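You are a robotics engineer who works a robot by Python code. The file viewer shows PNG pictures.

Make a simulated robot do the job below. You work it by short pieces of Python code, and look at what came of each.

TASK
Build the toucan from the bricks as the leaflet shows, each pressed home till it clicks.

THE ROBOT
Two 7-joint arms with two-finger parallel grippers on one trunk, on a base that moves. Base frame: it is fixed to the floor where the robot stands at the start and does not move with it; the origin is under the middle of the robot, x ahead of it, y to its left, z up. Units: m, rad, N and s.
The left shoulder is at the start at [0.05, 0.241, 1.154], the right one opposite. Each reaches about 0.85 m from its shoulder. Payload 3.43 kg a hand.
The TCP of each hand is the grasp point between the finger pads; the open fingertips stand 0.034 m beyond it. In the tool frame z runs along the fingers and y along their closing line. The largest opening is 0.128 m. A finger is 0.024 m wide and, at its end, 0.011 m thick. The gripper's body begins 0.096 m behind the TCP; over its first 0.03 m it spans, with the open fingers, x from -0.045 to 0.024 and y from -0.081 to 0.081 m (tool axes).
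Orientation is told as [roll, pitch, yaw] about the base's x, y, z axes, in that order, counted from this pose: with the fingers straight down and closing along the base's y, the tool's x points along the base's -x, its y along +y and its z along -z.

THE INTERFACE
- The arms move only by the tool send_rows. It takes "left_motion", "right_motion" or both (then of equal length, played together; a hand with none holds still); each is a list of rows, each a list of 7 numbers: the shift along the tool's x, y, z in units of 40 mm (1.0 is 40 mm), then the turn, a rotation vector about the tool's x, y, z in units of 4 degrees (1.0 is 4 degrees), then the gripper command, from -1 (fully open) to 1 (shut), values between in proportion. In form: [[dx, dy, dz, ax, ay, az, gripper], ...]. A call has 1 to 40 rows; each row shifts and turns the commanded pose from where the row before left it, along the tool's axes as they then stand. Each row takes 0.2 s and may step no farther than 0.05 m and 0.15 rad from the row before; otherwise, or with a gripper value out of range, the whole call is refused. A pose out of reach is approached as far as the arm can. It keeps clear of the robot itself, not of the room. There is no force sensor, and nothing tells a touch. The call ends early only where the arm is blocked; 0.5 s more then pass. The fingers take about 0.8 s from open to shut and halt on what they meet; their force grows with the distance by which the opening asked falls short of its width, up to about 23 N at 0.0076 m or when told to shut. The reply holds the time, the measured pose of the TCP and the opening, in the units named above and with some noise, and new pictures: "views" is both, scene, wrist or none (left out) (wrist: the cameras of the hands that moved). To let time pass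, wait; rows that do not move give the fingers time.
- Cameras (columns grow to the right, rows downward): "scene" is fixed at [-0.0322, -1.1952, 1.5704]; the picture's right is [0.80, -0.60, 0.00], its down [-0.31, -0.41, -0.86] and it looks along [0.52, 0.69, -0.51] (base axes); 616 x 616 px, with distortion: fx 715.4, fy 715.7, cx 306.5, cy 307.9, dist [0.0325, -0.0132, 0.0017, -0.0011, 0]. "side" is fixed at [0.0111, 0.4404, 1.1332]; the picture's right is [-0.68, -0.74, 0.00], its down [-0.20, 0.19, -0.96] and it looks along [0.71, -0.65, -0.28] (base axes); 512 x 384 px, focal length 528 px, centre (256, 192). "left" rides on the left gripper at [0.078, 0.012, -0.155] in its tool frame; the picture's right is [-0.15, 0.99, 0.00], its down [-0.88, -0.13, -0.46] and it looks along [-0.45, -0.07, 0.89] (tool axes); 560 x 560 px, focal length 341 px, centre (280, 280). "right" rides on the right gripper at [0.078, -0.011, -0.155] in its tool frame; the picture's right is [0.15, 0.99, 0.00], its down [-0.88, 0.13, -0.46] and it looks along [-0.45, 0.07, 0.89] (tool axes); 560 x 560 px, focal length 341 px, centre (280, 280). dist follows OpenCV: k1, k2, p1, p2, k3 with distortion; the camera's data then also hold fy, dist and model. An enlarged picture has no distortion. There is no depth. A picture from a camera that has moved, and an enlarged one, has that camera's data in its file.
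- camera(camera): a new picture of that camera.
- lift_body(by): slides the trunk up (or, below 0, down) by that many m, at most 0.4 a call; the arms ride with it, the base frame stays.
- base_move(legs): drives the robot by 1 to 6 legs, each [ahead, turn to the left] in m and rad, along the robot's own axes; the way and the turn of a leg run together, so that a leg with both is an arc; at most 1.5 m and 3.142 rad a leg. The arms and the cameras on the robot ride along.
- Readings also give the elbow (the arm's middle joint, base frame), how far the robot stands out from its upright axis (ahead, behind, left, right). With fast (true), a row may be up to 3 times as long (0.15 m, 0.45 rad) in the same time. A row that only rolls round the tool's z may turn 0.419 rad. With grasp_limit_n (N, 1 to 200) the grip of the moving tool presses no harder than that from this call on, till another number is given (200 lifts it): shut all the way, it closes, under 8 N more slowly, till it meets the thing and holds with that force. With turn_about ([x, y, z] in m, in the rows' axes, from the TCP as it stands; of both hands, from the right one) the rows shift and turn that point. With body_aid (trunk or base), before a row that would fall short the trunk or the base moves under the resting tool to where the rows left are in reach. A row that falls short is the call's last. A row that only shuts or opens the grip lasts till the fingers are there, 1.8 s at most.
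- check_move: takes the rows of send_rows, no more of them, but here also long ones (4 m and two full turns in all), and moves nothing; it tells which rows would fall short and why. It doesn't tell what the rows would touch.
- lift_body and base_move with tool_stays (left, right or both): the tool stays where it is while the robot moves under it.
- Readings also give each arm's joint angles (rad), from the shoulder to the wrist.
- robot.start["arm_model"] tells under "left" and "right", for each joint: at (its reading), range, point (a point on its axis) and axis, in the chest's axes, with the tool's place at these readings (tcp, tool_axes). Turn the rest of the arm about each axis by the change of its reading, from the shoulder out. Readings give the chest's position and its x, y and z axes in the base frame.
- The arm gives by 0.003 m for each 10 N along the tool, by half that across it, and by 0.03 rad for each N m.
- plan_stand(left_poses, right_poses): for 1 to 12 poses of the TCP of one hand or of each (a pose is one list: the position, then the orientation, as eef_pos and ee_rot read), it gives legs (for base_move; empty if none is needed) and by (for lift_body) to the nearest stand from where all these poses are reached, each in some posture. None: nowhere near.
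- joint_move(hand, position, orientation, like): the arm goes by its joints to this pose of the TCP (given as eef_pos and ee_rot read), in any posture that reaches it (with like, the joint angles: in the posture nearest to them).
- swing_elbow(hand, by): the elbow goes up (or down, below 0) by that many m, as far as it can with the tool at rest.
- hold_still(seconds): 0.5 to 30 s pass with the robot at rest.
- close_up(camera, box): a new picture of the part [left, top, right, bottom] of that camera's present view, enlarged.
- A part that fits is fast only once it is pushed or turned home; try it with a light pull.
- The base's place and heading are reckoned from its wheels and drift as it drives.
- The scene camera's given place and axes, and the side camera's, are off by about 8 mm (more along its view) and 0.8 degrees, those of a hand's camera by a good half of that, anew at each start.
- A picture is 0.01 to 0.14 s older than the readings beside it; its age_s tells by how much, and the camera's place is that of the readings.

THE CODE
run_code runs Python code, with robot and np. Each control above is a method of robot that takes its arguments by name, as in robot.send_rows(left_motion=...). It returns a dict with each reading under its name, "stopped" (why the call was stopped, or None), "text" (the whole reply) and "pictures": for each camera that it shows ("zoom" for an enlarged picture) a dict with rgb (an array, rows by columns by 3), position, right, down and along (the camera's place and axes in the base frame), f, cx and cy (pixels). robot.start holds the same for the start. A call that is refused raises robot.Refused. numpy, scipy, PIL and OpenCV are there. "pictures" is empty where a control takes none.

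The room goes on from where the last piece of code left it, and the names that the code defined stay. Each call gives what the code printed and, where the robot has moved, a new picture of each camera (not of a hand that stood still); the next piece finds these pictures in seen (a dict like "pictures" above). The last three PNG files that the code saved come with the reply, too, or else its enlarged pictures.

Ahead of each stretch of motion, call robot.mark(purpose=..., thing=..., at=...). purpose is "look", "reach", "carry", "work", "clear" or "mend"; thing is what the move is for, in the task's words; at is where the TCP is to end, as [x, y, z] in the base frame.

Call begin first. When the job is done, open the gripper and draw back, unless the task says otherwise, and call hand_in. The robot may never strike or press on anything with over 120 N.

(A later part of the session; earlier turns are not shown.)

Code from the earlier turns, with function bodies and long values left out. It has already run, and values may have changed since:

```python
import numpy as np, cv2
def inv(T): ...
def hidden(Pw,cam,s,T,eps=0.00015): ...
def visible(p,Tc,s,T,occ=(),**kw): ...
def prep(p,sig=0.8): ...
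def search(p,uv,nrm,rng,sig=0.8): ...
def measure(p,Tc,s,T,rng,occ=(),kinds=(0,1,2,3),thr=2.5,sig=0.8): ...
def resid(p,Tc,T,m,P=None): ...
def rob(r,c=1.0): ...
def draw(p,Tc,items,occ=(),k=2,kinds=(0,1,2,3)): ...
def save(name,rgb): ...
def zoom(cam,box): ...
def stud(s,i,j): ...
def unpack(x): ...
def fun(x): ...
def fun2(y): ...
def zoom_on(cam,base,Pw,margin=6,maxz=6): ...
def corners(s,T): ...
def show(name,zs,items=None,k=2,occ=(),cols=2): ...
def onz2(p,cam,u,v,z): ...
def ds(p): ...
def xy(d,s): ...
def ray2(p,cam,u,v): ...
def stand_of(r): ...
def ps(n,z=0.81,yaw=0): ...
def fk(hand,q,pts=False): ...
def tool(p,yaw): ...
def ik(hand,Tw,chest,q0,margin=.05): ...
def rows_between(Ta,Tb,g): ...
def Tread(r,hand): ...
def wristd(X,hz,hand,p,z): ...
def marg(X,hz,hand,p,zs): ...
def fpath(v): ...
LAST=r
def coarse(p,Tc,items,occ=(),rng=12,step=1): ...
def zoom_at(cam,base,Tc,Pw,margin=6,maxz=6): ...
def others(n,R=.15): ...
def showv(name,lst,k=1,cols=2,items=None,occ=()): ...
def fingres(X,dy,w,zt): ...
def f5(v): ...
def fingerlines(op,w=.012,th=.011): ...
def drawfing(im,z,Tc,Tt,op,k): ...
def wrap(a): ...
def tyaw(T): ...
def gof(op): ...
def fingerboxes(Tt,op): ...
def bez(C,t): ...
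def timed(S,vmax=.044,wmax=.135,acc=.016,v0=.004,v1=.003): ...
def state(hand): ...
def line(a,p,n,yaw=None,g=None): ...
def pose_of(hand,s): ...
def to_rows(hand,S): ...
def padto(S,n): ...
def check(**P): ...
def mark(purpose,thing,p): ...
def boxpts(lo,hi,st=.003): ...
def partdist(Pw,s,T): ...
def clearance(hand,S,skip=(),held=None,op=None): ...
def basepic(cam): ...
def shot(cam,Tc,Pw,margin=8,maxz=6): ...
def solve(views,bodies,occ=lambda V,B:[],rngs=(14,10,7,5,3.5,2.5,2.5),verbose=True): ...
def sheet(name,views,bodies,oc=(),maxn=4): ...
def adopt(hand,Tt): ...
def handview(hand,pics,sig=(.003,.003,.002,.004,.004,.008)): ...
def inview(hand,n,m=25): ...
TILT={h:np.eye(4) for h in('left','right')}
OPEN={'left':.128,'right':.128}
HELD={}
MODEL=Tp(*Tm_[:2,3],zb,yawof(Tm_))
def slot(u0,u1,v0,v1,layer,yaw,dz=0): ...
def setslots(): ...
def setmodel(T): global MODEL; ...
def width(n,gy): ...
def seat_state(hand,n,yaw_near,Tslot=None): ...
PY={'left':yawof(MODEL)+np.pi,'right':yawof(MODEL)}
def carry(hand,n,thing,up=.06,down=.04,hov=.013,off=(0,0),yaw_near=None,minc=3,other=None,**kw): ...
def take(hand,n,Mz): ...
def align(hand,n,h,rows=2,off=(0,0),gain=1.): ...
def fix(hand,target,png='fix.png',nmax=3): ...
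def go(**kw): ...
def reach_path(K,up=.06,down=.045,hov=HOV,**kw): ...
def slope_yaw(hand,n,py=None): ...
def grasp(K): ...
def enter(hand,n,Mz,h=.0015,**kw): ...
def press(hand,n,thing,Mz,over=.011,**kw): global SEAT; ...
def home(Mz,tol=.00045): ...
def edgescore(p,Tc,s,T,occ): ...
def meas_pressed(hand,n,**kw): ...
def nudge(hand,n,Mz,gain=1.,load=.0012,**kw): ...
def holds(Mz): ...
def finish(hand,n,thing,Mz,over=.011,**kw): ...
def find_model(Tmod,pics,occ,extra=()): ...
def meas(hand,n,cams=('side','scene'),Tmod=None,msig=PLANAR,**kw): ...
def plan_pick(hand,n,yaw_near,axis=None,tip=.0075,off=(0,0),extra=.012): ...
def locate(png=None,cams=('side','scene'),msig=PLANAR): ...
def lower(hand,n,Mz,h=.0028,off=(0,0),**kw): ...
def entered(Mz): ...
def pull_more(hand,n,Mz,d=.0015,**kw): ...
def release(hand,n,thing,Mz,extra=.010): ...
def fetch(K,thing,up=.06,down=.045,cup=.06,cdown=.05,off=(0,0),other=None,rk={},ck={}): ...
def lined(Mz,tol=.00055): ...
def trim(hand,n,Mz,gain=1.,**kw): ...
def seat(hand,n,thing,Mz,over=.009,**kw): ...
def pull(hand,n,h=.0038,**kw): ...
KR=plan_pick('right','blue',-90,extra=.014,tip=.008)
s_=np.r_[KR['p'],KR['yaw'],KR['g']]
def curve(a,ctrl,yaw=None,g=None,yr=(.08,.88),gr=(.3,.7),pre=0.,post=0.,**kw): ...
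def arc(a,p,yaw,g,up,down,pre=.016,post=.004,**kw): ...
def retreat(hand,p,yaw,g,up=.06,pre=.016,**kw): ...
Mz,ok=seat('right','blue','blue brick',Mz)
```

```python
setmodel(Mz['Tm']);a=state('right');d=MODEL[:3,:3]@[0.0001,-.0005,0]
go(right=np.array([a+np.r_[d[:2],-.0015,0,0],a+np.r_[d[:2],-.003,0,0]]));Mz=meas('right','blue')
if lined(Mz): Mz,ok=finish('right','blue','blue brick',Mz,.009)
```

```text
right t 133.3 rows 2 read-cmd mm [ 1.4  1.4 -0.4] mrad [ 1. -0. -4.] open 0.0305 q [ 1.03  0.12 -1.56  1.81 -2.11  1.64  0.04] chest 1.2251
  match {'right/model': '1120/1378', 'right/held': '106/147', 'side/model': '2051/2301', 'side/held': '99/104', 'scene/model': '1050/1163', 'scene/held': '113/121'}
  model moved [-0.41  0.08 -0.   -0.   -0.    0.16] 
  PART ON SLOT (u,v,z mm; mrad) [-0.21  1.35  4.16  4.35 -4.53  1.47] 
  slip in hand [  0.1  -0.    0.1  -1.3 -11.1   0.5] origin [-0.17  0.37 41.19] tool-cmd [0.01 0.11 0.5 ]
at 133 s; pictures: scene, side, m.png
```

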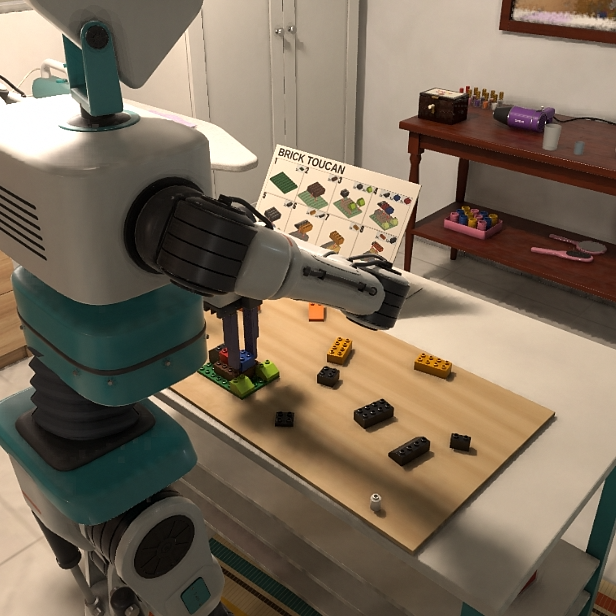

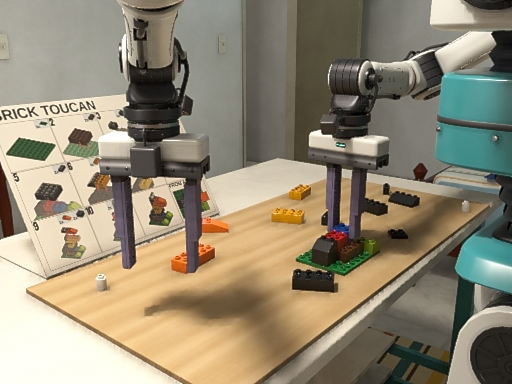

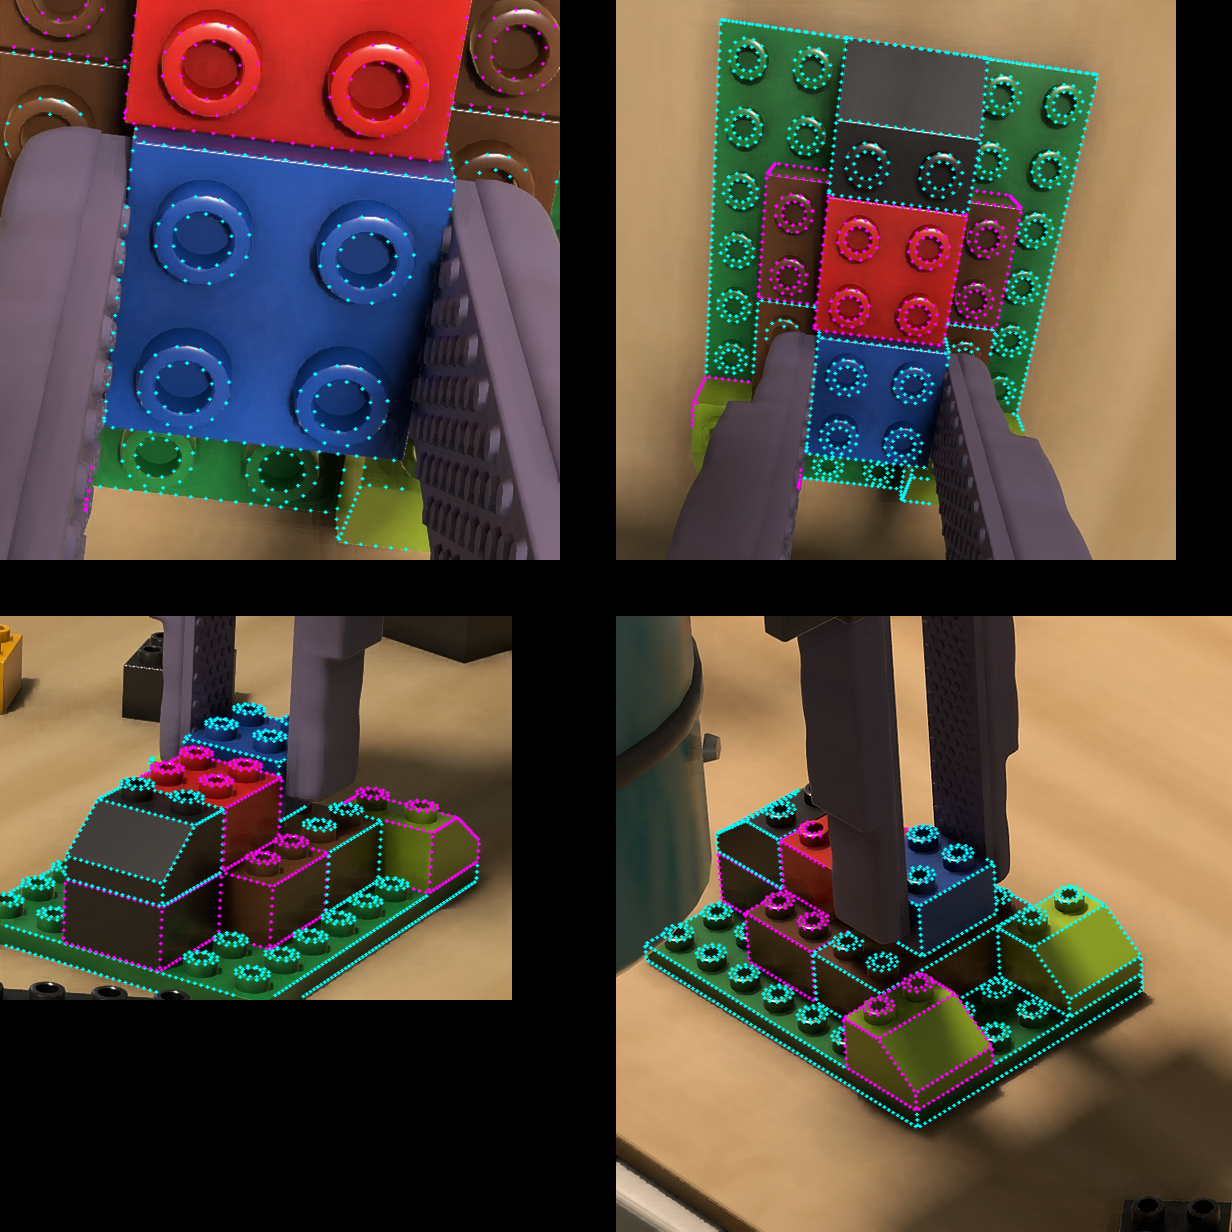

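```python
setmodel(Mz['Tm']);a=state('right');d=MODEL[:3,:3]@[0.0002,-.00135,0]
go(right=np.array([a+np.r_[d[:2]*.3,.0013,0,0],a+np.r_[d[:2],.0013,0,0]]));Mz=meas('right','blue')
if lined(Mz): Mz,ok=finish('right','blue','blue brick',Mz,.009)
```

```text
right t 133.8 rows 2 read-cmd mm [0.5 2.1 1.3] mrad [-1. -2. -4.] open 0.0305 q [ 1.03  0.13 -1.56  1.81 -2.11  1.64  0.04] chest 1.225
  match {'right/model': '1097/1384', 'right/held': '107/147', 'side/model': '2055/2300', 'side/held': '99/104', 'scene/model': '1050/1159', 'scene/held': '112/121'}
  model moved [-0.01 -0.   -0.   -0.   -0.   -0.04] 
  PART ON SLOT (u,v,z mm; mrad) [ 0.38  0.95  4.14  4.44 -4.7   1.06] 
  slip in hand [  0.1   0.    0.1  -1.2 -11.3   0.7] origin [-0.16  0.37 41.17] tool-cmd [ 1.   -0.13 -0.85]
at 134 s; pictures: scene, side, m.png
```

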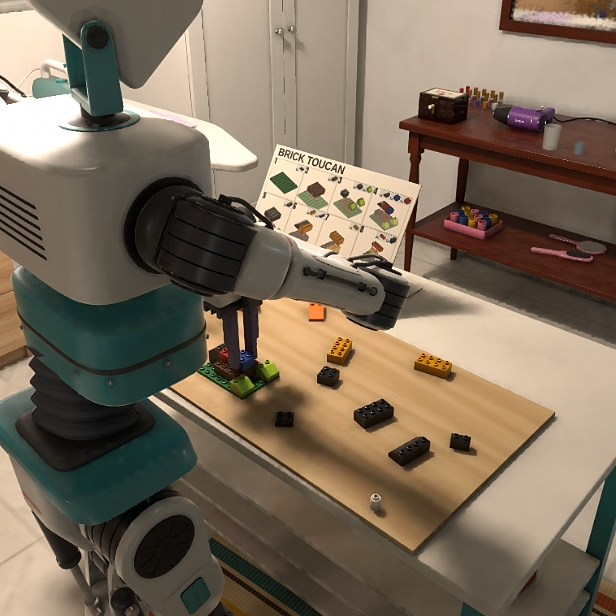

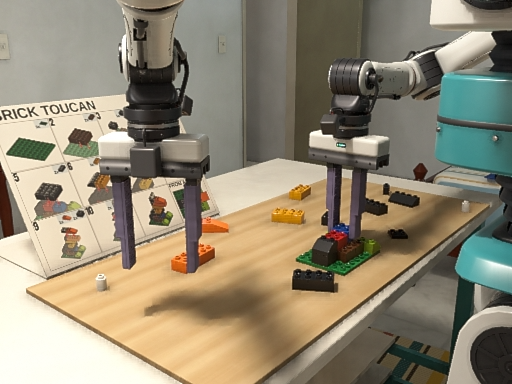

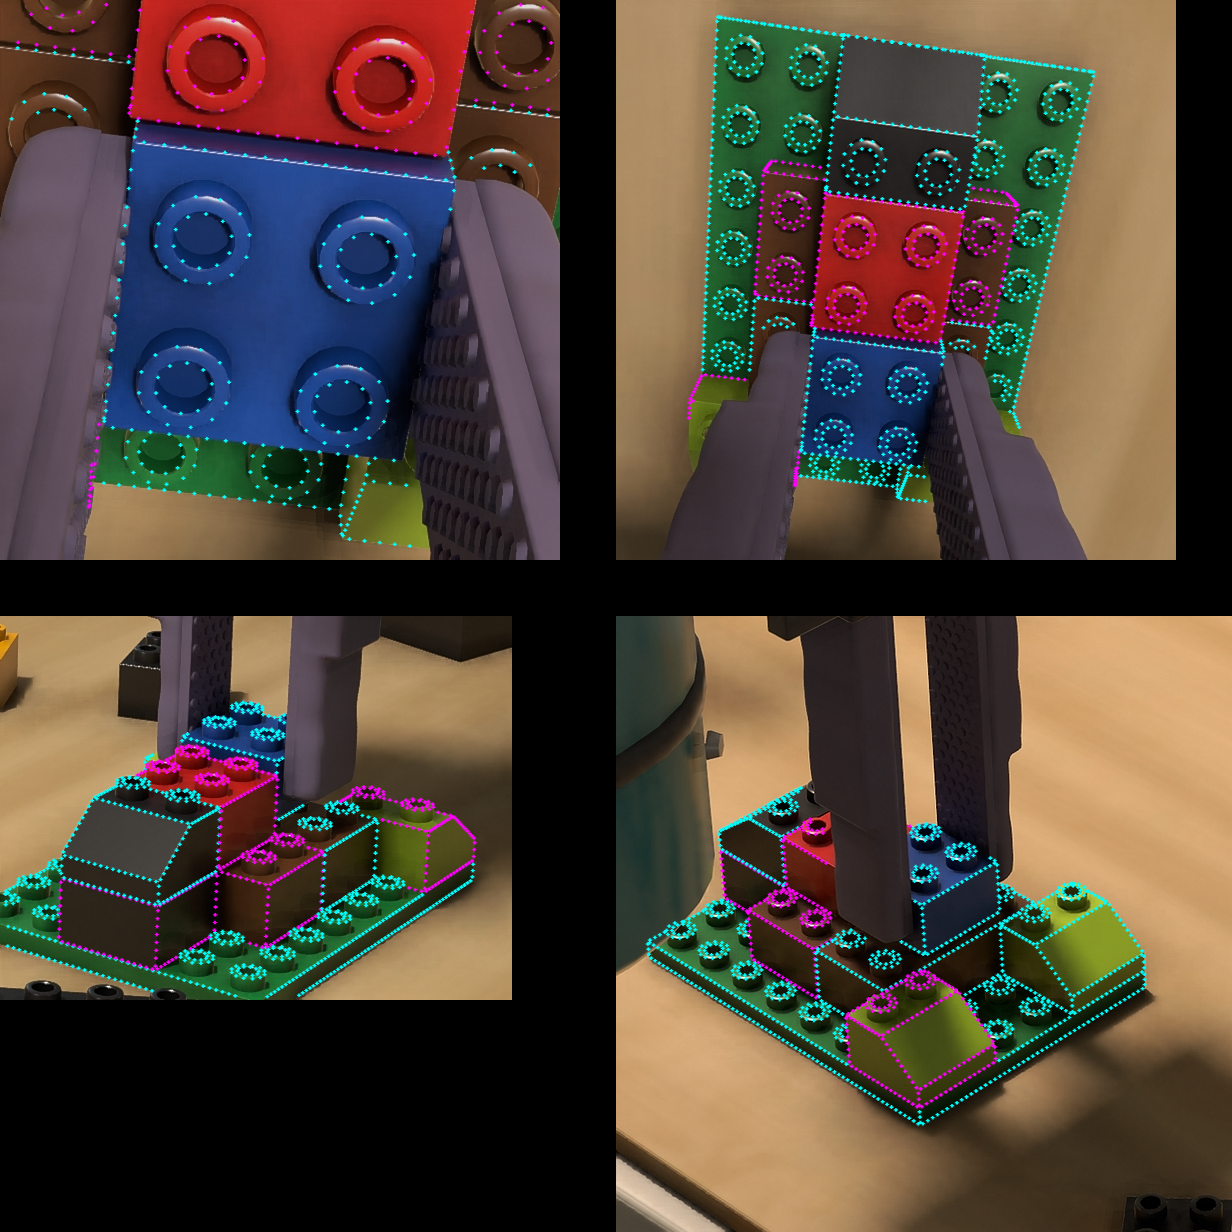

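```python
setmodel(Mz['Tm']);a=state('right');d=MODEL[:3,:3]@[-0.0003,-.00095,0]
go(right=np.array([a+np.r_[d[:2]*.5,.0001,0,0],a+np.r_[d[:2],.0002,0,0]]));Mz=meas('right','blue')
if lined(Mz): Mz,ok=finish('right','blue','blue brick',Mz,.009)
```

```text
right t 134.5 rows 2 read-cmd mm [ 0.4 -0.1  1. ] mrad [-1. -2. -2.] open 0.0305 q [ 1.02  0.13 -1.56  1.82 -2.11  1.65  0.05] chest 1.225
  match {'right/model': '1141/1401', 'right/held': '104/154', 'side/model': '2065/2298', 'side/held': '94/112', 'scene/model': '1035/1146', 'scene/held': '109/120'}
  model moved [ 0.02  0.01 -0.   -0.   -0.   -0.07] 
  PART ON SLOT (u,v,z mm; mrad) [ 0.7  -1.18  4.88  1.07 -3.12 -0.09] 
  slip in hand [ 0.1  0.  -0.   2.1 -9.1  1.5] origin [-0.07  0.25 41.05] tool-cmd [ 0.07 -0.99 -0.43]
at 135 s; pictures: scene, side, m.png
```

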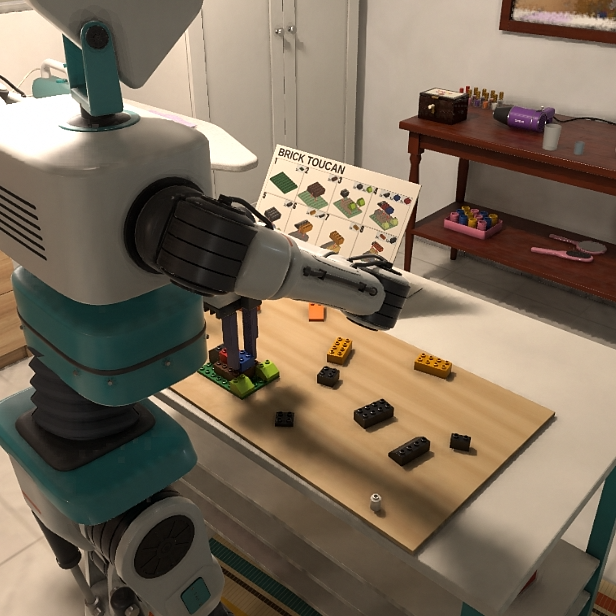

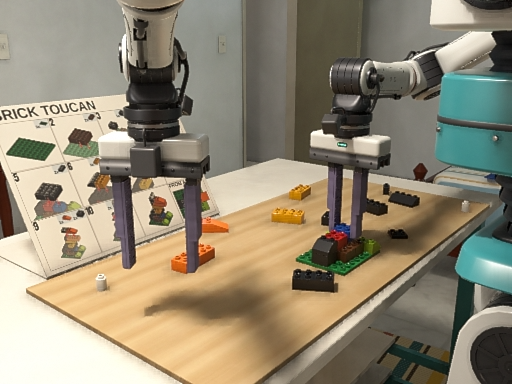

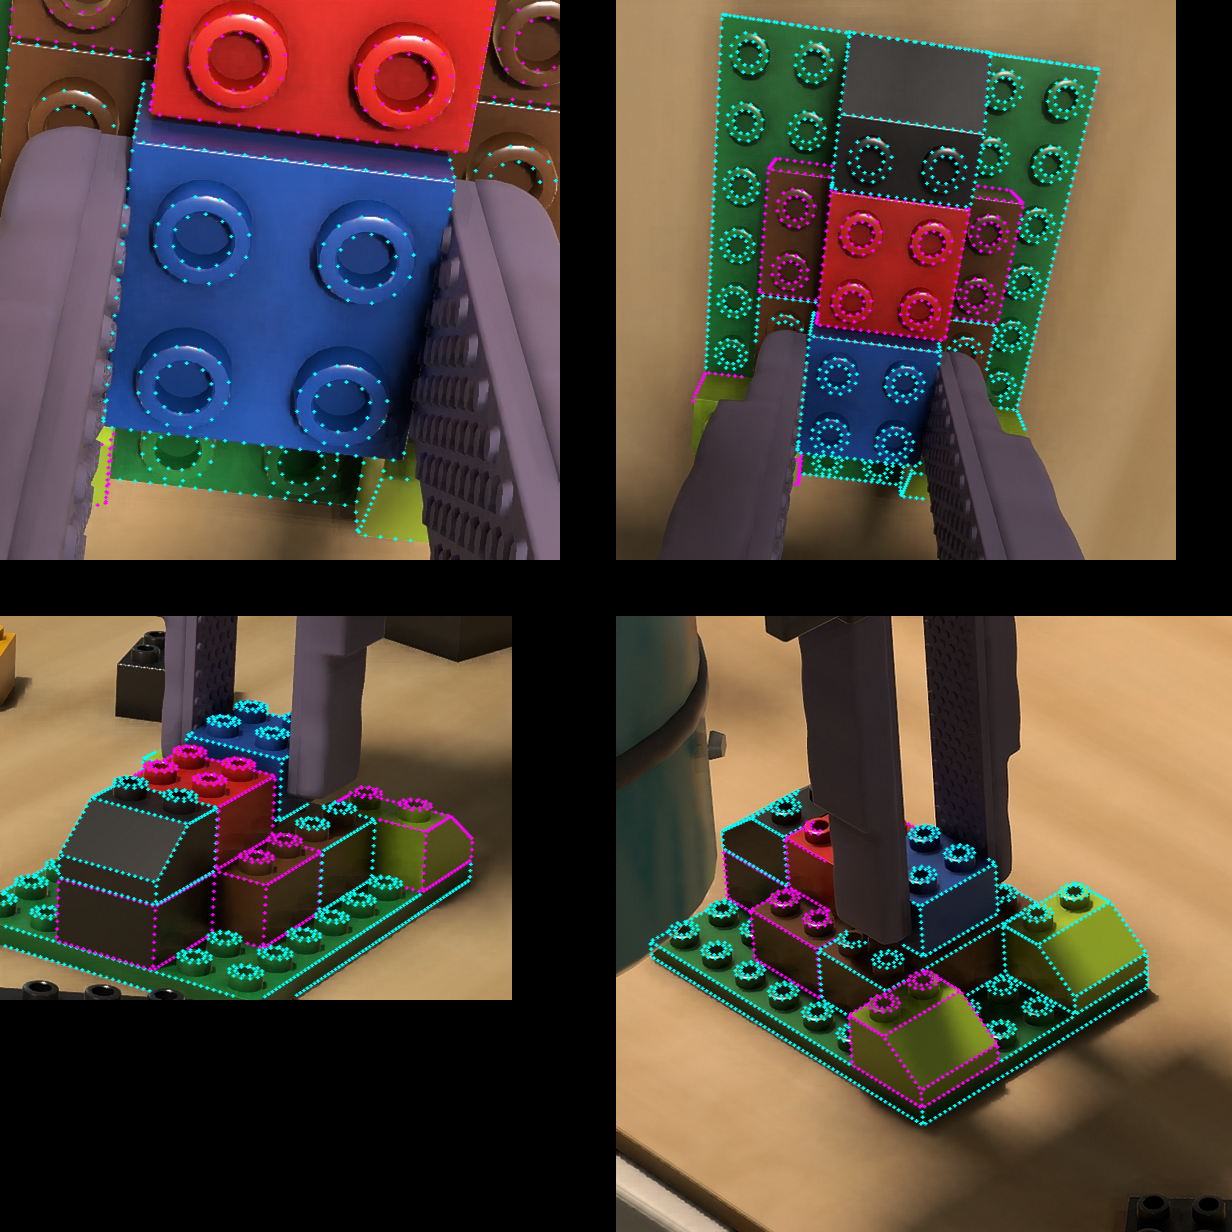

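```python
print(LAST['right_joint angles'])
setmodel(Mz['Tm']);a=state('right');d=MODEL[:3,:3]@[-0.0003,.0018,0]
go(right=np.array([a+np.r_[d[:2],.0003,0,0]]));print(LAST['right_joint angles']);Mz=meas('right','blue')
if lined(Mz): Mz,ok=finish('right','blue','blue brick',Mz,.009)
```

```text
[1.025, 0.126, -1.559, 1.82, -2.112, 1.648, 0.052]
right t 135.0 rows 1 read-cmd mm [0.6 0.9 1.4] mrad [ 1. -2. -2.] open 0.0305 q [ 1.03  0.12 -1.56  1.81 -2.11  1.65  0.04] chest 1.225
[1.026, 0.124, -1.557, 1.813, -2.11, 1.646, 0.045]
  match {'right/model': '1117/1391', 'right/held': '106/150', 'side/model': '2058/2297', 'side/held': '103/111', 'scene/model': '1044/1149', 'scene/held': '107/121'}
  model moved [-0.05  0.01  0.   -0.   -0.    0.23] 
  PART ON SLOT (u,v,z mm; mrad) [ 0.31 -0.42  4.33  7.72 -6.13  3.8 ] 
  slip in hand [  0.1  -0.1   0.   -5.2 -11.8  -2.2] origin [-0.14  0.47 41.09] tool-cmd [-1.18 -0.96 -1.23]
  (resting on the studs)
  tool-cmd [-1.18 -0.96 -1.23]
right t 136.6 rows 5 read-cmd mm [  0.4   1.5 -10.8] mrad [-1.  1. -5.] open 0.0305 q [ 1.02  0.12 -1.56  1.8  -2.11  1.64  0.04] chest 1.2245
  match {'right/model': '1086/1358', 'right/held': '112/148', 'side/model': '2050/2296', 'side/held': '96/102', 'scene/model': '1013/1144', 'scene/held': '114/120'}
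  model moved [-0.06  0.03 -0.   -0.   -0.   -0.26] 
  PART ON SLOT (u,v,z mm; mrad) [-0.3   1.12  3.98 -1.93 -4.56  3.26] 
  slip in hand [-0.3  0.2 -1.6 14.2 -1.4  4.3] origin [-0.45  0.3  39.45] tool-cmd [ 0.4   0.2  11.34]
NOT HOME
at 137 s; pictures: scene, side, m.png
```

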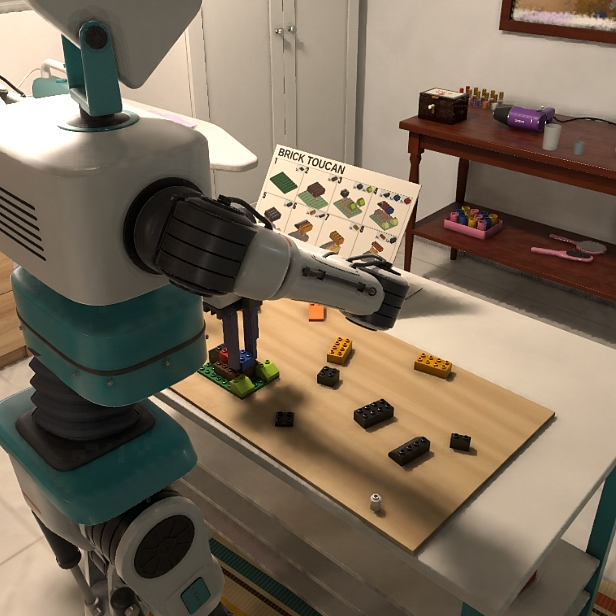

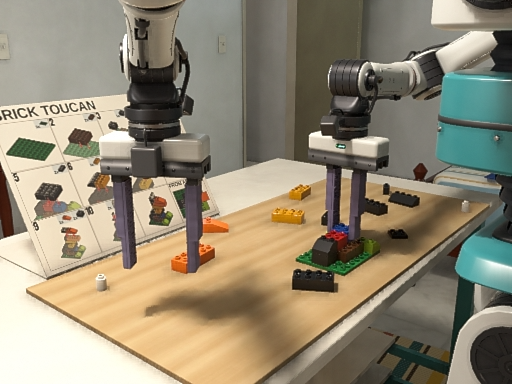

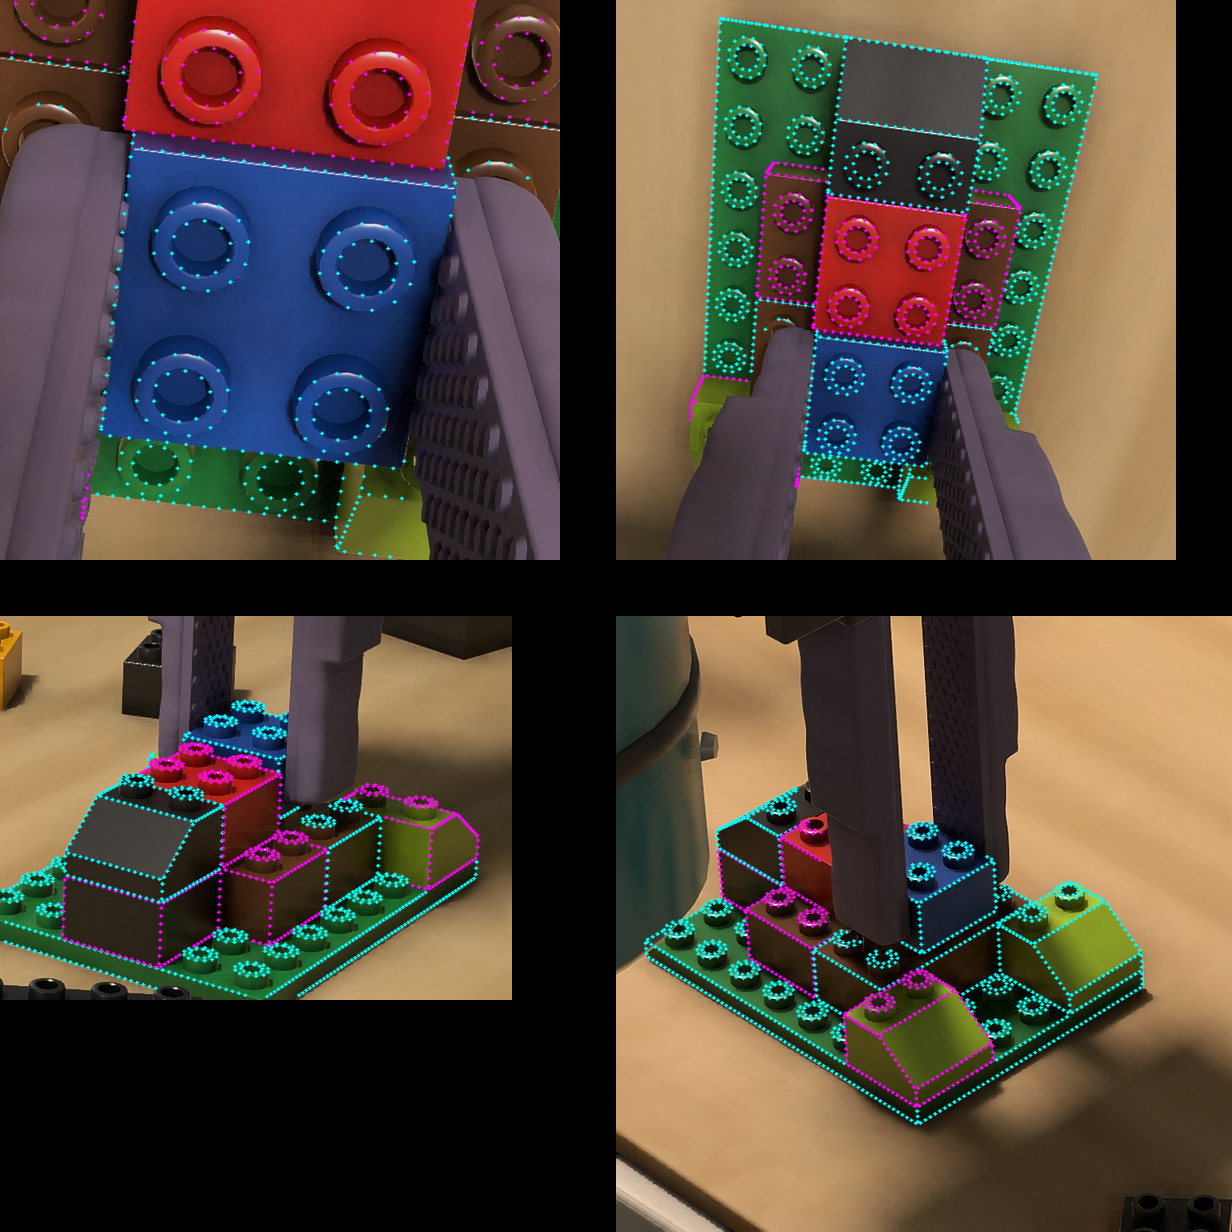

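```python
def retry(hand,n,thing,Mz,top=.011,h=.002,gain=1.,**kw):
    setmodel(Mz['Tm']);HELD[n]=inv(tool(Mz['Tt'][:3,3],tyaw(Mz['Tt']))@TILT[hand])@Mz['Tb']
    a=state(hand);zs=Mz['Tt'][2,3]-Mz['rel'][2];p=a[:3]-gain*MODEL[:3,:3]@[*Mz['rel'][:2],0]
    mark('mend',thing,[*p[:2],zs]);S=[]
    if a[2]<zs: S.append(np.r_[a[:2],zs+.004,a[3:]])
    S+=[np.r_[a[:2]*.5+p[:2]*.5,zs+top-.002,a[3:]],np.r_[p[:2],zs+top,a[3:]],np.r_[p[:2],zs+h,a[3:]]]
    go(**{hand:np.array(S)});return meas(hand,n,**kw)
Mz=retry('right','blue','blue brick',Mz)
```

```text
right t 137.8 rows 4 read-cmd mm [ 0.5  1.2 -1.5] mrad [-3. -0.  2.] open 0.0305 q [ 1.02  0.12 -1.56  1.81 -2.12  1.63  0.05] chest 1.2254
  match {'right/model': '1117/1395', 'right/held': '109/145', 'side/model': '2011/2252', 'side/held': '92/97', 'scene/model': '1001/1126', 'scene/held': '110/120'}
  model moved [-0.11  0.27 -0.   -0.   -0.   -3.15] 
  PART ON SLOT (u,v,z mm; mrad) [ 0.07  0.09  2.48 -4.22 -4.5  -3.54] 
  slip in hand [ 0.   0.1 -0.1  7.5 -3.3  2.2] origin [-0.46  0.23 39.38] tool-cmd [0.75 0.28 0.42]
at 138 s; pictures: scene, side, m.png
```

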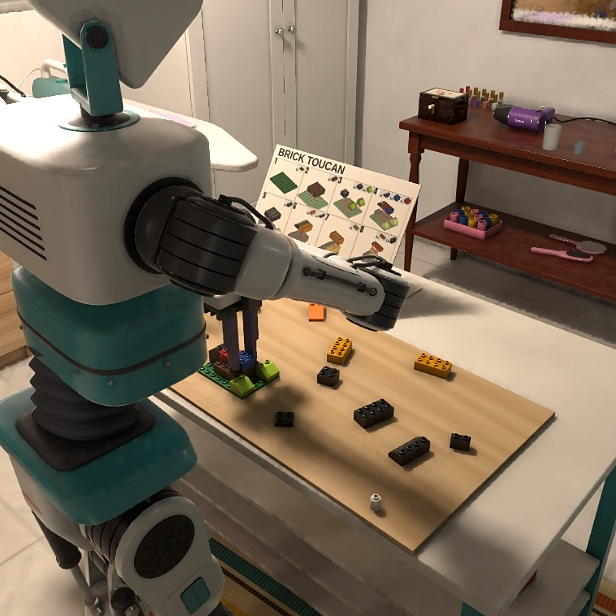

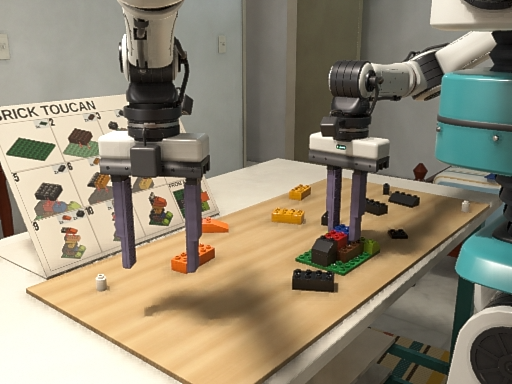

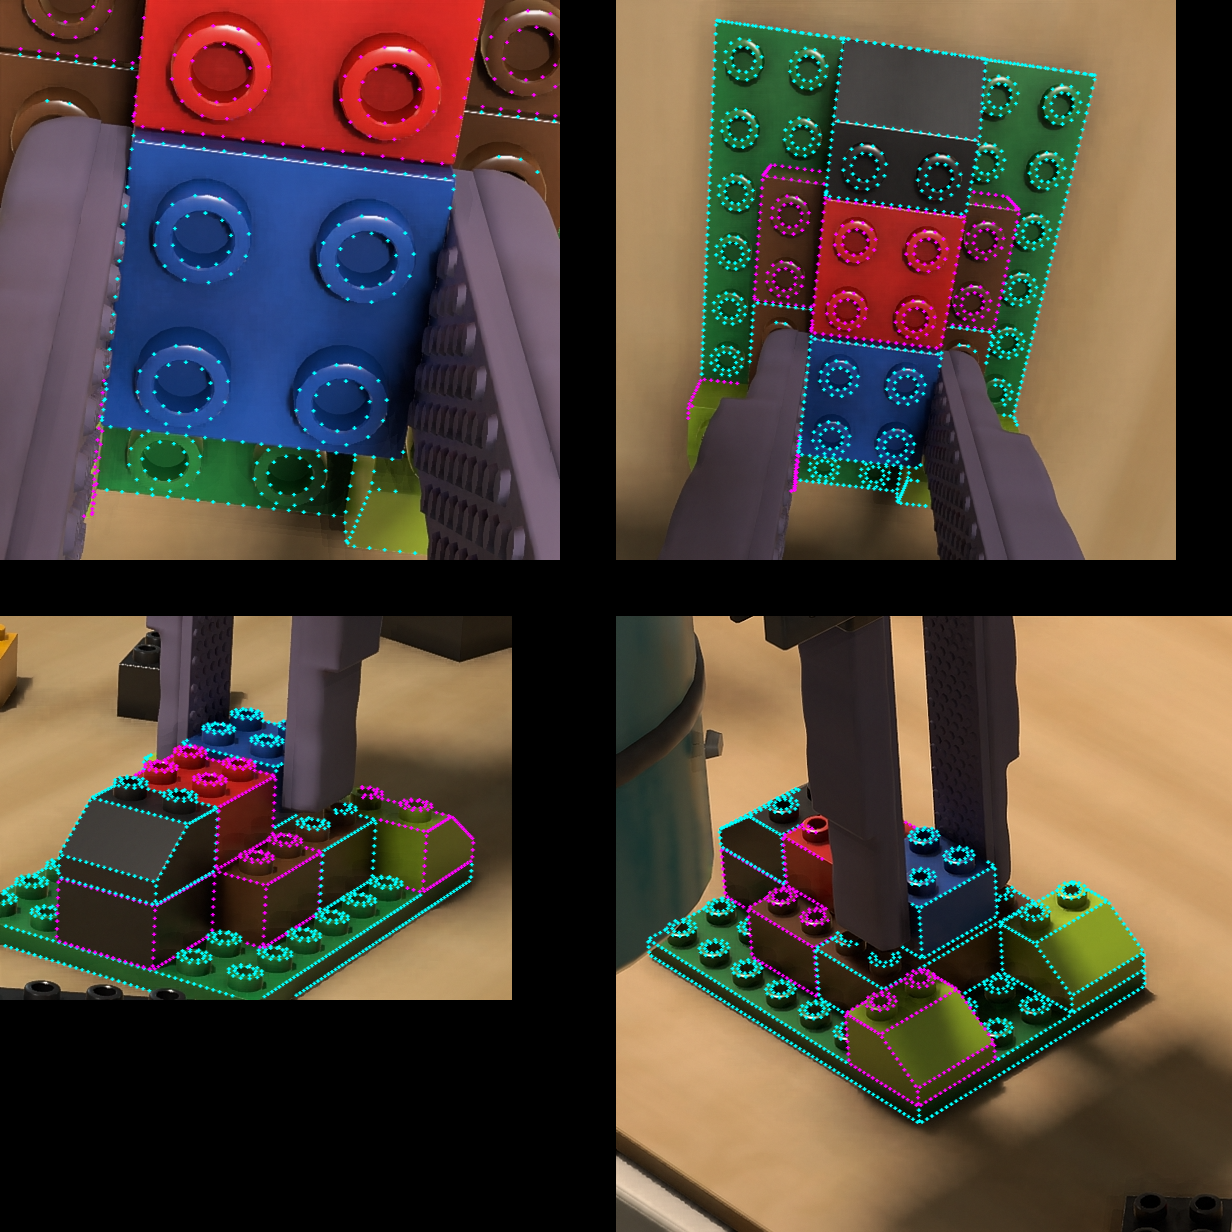

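```python
Mz,ok=finish('right','blue','blue brick',Mz,.009)
```

```text
(resting on the studs)
  tool-cmd [0.75 0.28 0.42]
right t 138.8 rows 4 read-cmd mm [ 1.9  2.1 -9.7] mrad [-4.  1.  2.] open 0.0305 q [ 1.02  0.12 -1.57  1.8  -2.12  1.63  0.04] chest 1.2249
  match {'right/model': '1114/1393', 'right/held': '104/143', 'side/model': '1989/2215', 'side/held': '72/81', 'scene/model': '977/1093', 'scene/held': '112/120'}
  model moved [-0.03  0.01 -0.   -0.   -0.    0.  ] 
  PART ON SLOT (u,v,z mm; mrad) [ 0.08  0.08 -0.04 -2.19 -4.17 -3.29] 
  slip in hand [ 0.   0.  -0.   6.1 -3.7 -0.2] origin [-0.45  0.22 39.35] tool-cmd [0.65 0.25 8.92]
right t 140.0 rows 3 read-cmd mm [-0.   1.7  0.5] mrad [-0.  2.  1.] open 0.0305 q [ 1.03  0.12 -1.56  1.81 -2.11  1.64  0.05] chest 1.2254
  match {'right/model': '1124/1393', 'right/held': '100/143', 'side/model': '2003/2232', 'side/held': '74/81', 'scene/model': '983/1096', 'scene/held': '108/120'}
  model moved [ 0.35 -0.33  2.97 -3.81 -2.45 -1.66] 
  PART ON SLOT (u,v,z mm; mrad) [ 0.07  0.07  0.01 -1.11 -3.66 -3.05] 
  slip in hand [ 0.  -0.  -0.1  4.5 -3.5  0.3] origin [-0.45  0.24 39.31] tool-cmd [ 0.78  0.38 -0.86]
HOLDS
at 140 s; pictures: scene, side, m.png
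```

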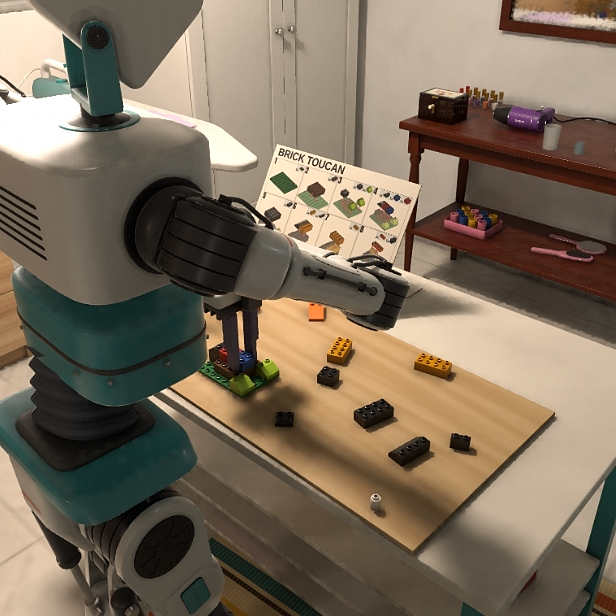

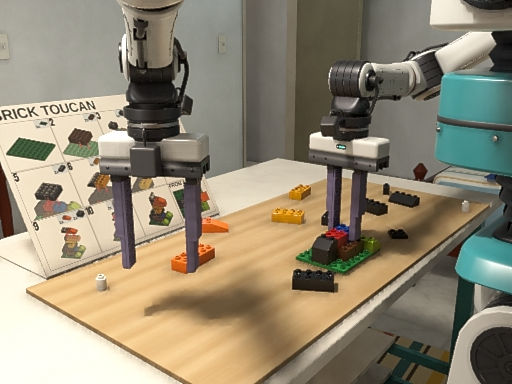

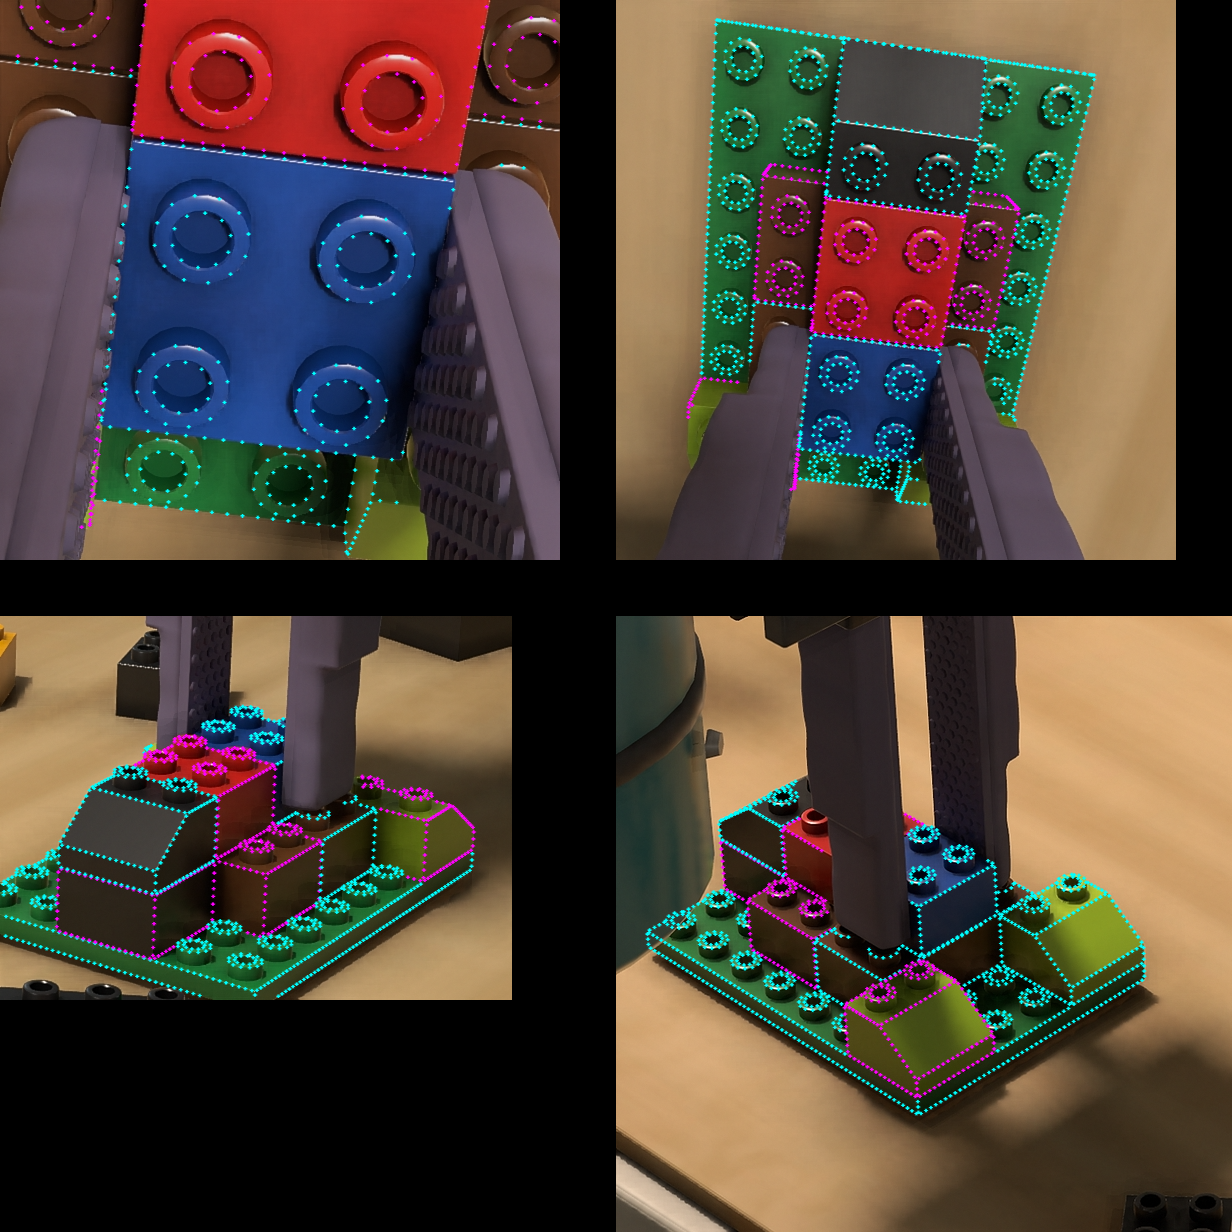

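```python
def carry(hand,n,thing,up=.06,down=.04,hov=.013,off=(0,0),yaw_near=None,minc=3,other=None,**kw):
    p,y=seat_state(hand,n,PY[hand] if yaw_near is None else yaw_near)
    ph=p+[0,0,hov]+MODEL[:3,:3]@[*off,0];a=state(hand)
    S=arc(a,ph+[0,0,.009],y,1,up,down,**{**dict(yr=(.15,.85),v1=.008,post=.003),**kw});S=np.vstack([S,line(S[-1],ph,1)])
    c=clearance(hand,S,held=n,op=OPEN[hand]);ck=check(**{hand:S},**(other or {}));print(len(S),ck,c,'turn',round(np.degrees(y-a[3])))
    bad={k:v for k,v in c.items() if v[0]<minc}
    if 'every row' not in ck or bad: raise RuntimeError(f'not clear {bad}')
    mark('carry',thing,p);go(**{hand:S},**(other or {}))
def lower(hand,n,Mz,h=.002,off=(0,0),**kw):
    take(hand,n,Mz);a=state(hand);p,y=seat_state(hand,n,a[3]);p=p+MODEL[:3,:3]@[*off,0]
    S=[np.r_[p[:2],a[2]-.001,y,1],np.r_[p[:2],p[2]+h,y,1]]
    if np.linalg.norm(p[:2]-a[:2])>.003: S.insert(1,np.r_[p[:2],a[2]-.002,y,1])
    go(**{hand:np.array(S)});return meas(hand,n,**kw)
def entered(Mz): return np.abs(Mz['rel'][:2]).max()<.0005 and Mz['rel'][2]<.00385
def seat(hand,n,thing,Mz,over=.009,**kw):
    Mz=lower(hand,n,Mz,**kw)
    if not entered(Mz): print('NOT ENTERED');return Mz,False
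    return finish(hand,n,thing,Mz,over,**kw)
release('right','blue','blue brick',Mz)
KR=plan_pick('right','bk24b',-90,90,tip=.008);SR=reach_path(KR,up=.05,down=.05)
KL=plan_pick('left','bk24a',129,90,tip=.008);SL=reach_path(KL,up=None,down=.04)
SL=np.vstack([[state('left')]*3,SL])
t=check(left=SL,right=SR);assert 'every row' in t,t
mark('reach','black 2x4 bricks',KL['p']);go(left=SL,right=SR)
fix('left','bk24a');grasp(KL)
carry('left','bk24a','black 2x4 brick',up=.075,down=.03)
Mz=meas('left','bk24a')
```

```text
located: moved [  0.11  -5.06  -0.    -0.    -0.   -12.08] at [ 0.4969 -0.3168] [[1073, 1214], [1088, 1202]]
right bk24b 11 turn -14 path {'brown1': (5.8, 0), 'brown2': (0.1, 0), 'lime1': (6.3, 0), 'lime2': (6.0, 0), 'red': (4.0, 0), 'blue': (1.2, 0), 'bk24b': (12.0, 11)}
   at grasp {'bk24b': (6.3, 0)}
left bk24a 9 turn 0 path {'bk24a': (12.0, 9)}
   at grasp {'bk24a': (6.3, 0)}
left t 144.2 rows 12 read-cmd mm [-2.1  1.1  2. ] mrad [ 0.  1. -5.] open 0.0753 q [ 1.45  0.82 -2.12  2.34 -2.1   1.2   0.67] chest 1.2259
right t 144.2 rows 12 read-cmd mm [0.2 2.3 0. ] mrad [ 0. -3.  0.] open 0.0753 q [ 1.01  0.85 -1.4   1.94 -2.01  1.46 -0.3 ] chest 1.2259
  match {'left/bk24a': '218/321'}
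  tool seen-cmd mm [-0.44  1.96  0.96] mrad [ 0.  -0.2 -4.1]
left t 146.4 rows 1 read-cmd mm [-1.8 -0.1 -1.3] mrad [ 0. -1.  6.] open 0.0625 q [ 1.4   0.8  -2.13  2.3  -2.15  1.17  0.66] chest 1.2259
9 every row is in reach {'red': (8.8, 9), 'blue': (9.6, 9), 'bksl2': (9.6, 9)} turn -31
left t 148.6 rows 9 read-cmd mm [-0.3  0.  -0.8] mrad [2. 2. 4.] open 0.0625 q [ 1.54  0.42 -1.98  2.16 -1.85  1.24  0.26] chest 1.2267
  match {'left/model': '1166/1604', 'left/held': '207/307', 'side/model': '1598/2060', 'side/held': '212/265', 'scene/model': '1116/1291', 'scene/held': '225/260'}
  model moved [ 0.51  1.48  0.   -0.   -0.   14.59] 
  PART ON SLOT (u,v,z mm; mrad) [  0.84  -2.68  12.83   0.28  -5.1  -17.39] 
  slip in hand [ 0.8  0.2  1.  -0.8  7.6  2.1] origin [ 1.14  0.22 42.96] tool-cmd [-1.18 -0.53  0.8 ]
at 149 s; pictures: scene, right, left, side, fix.png, m.png
```

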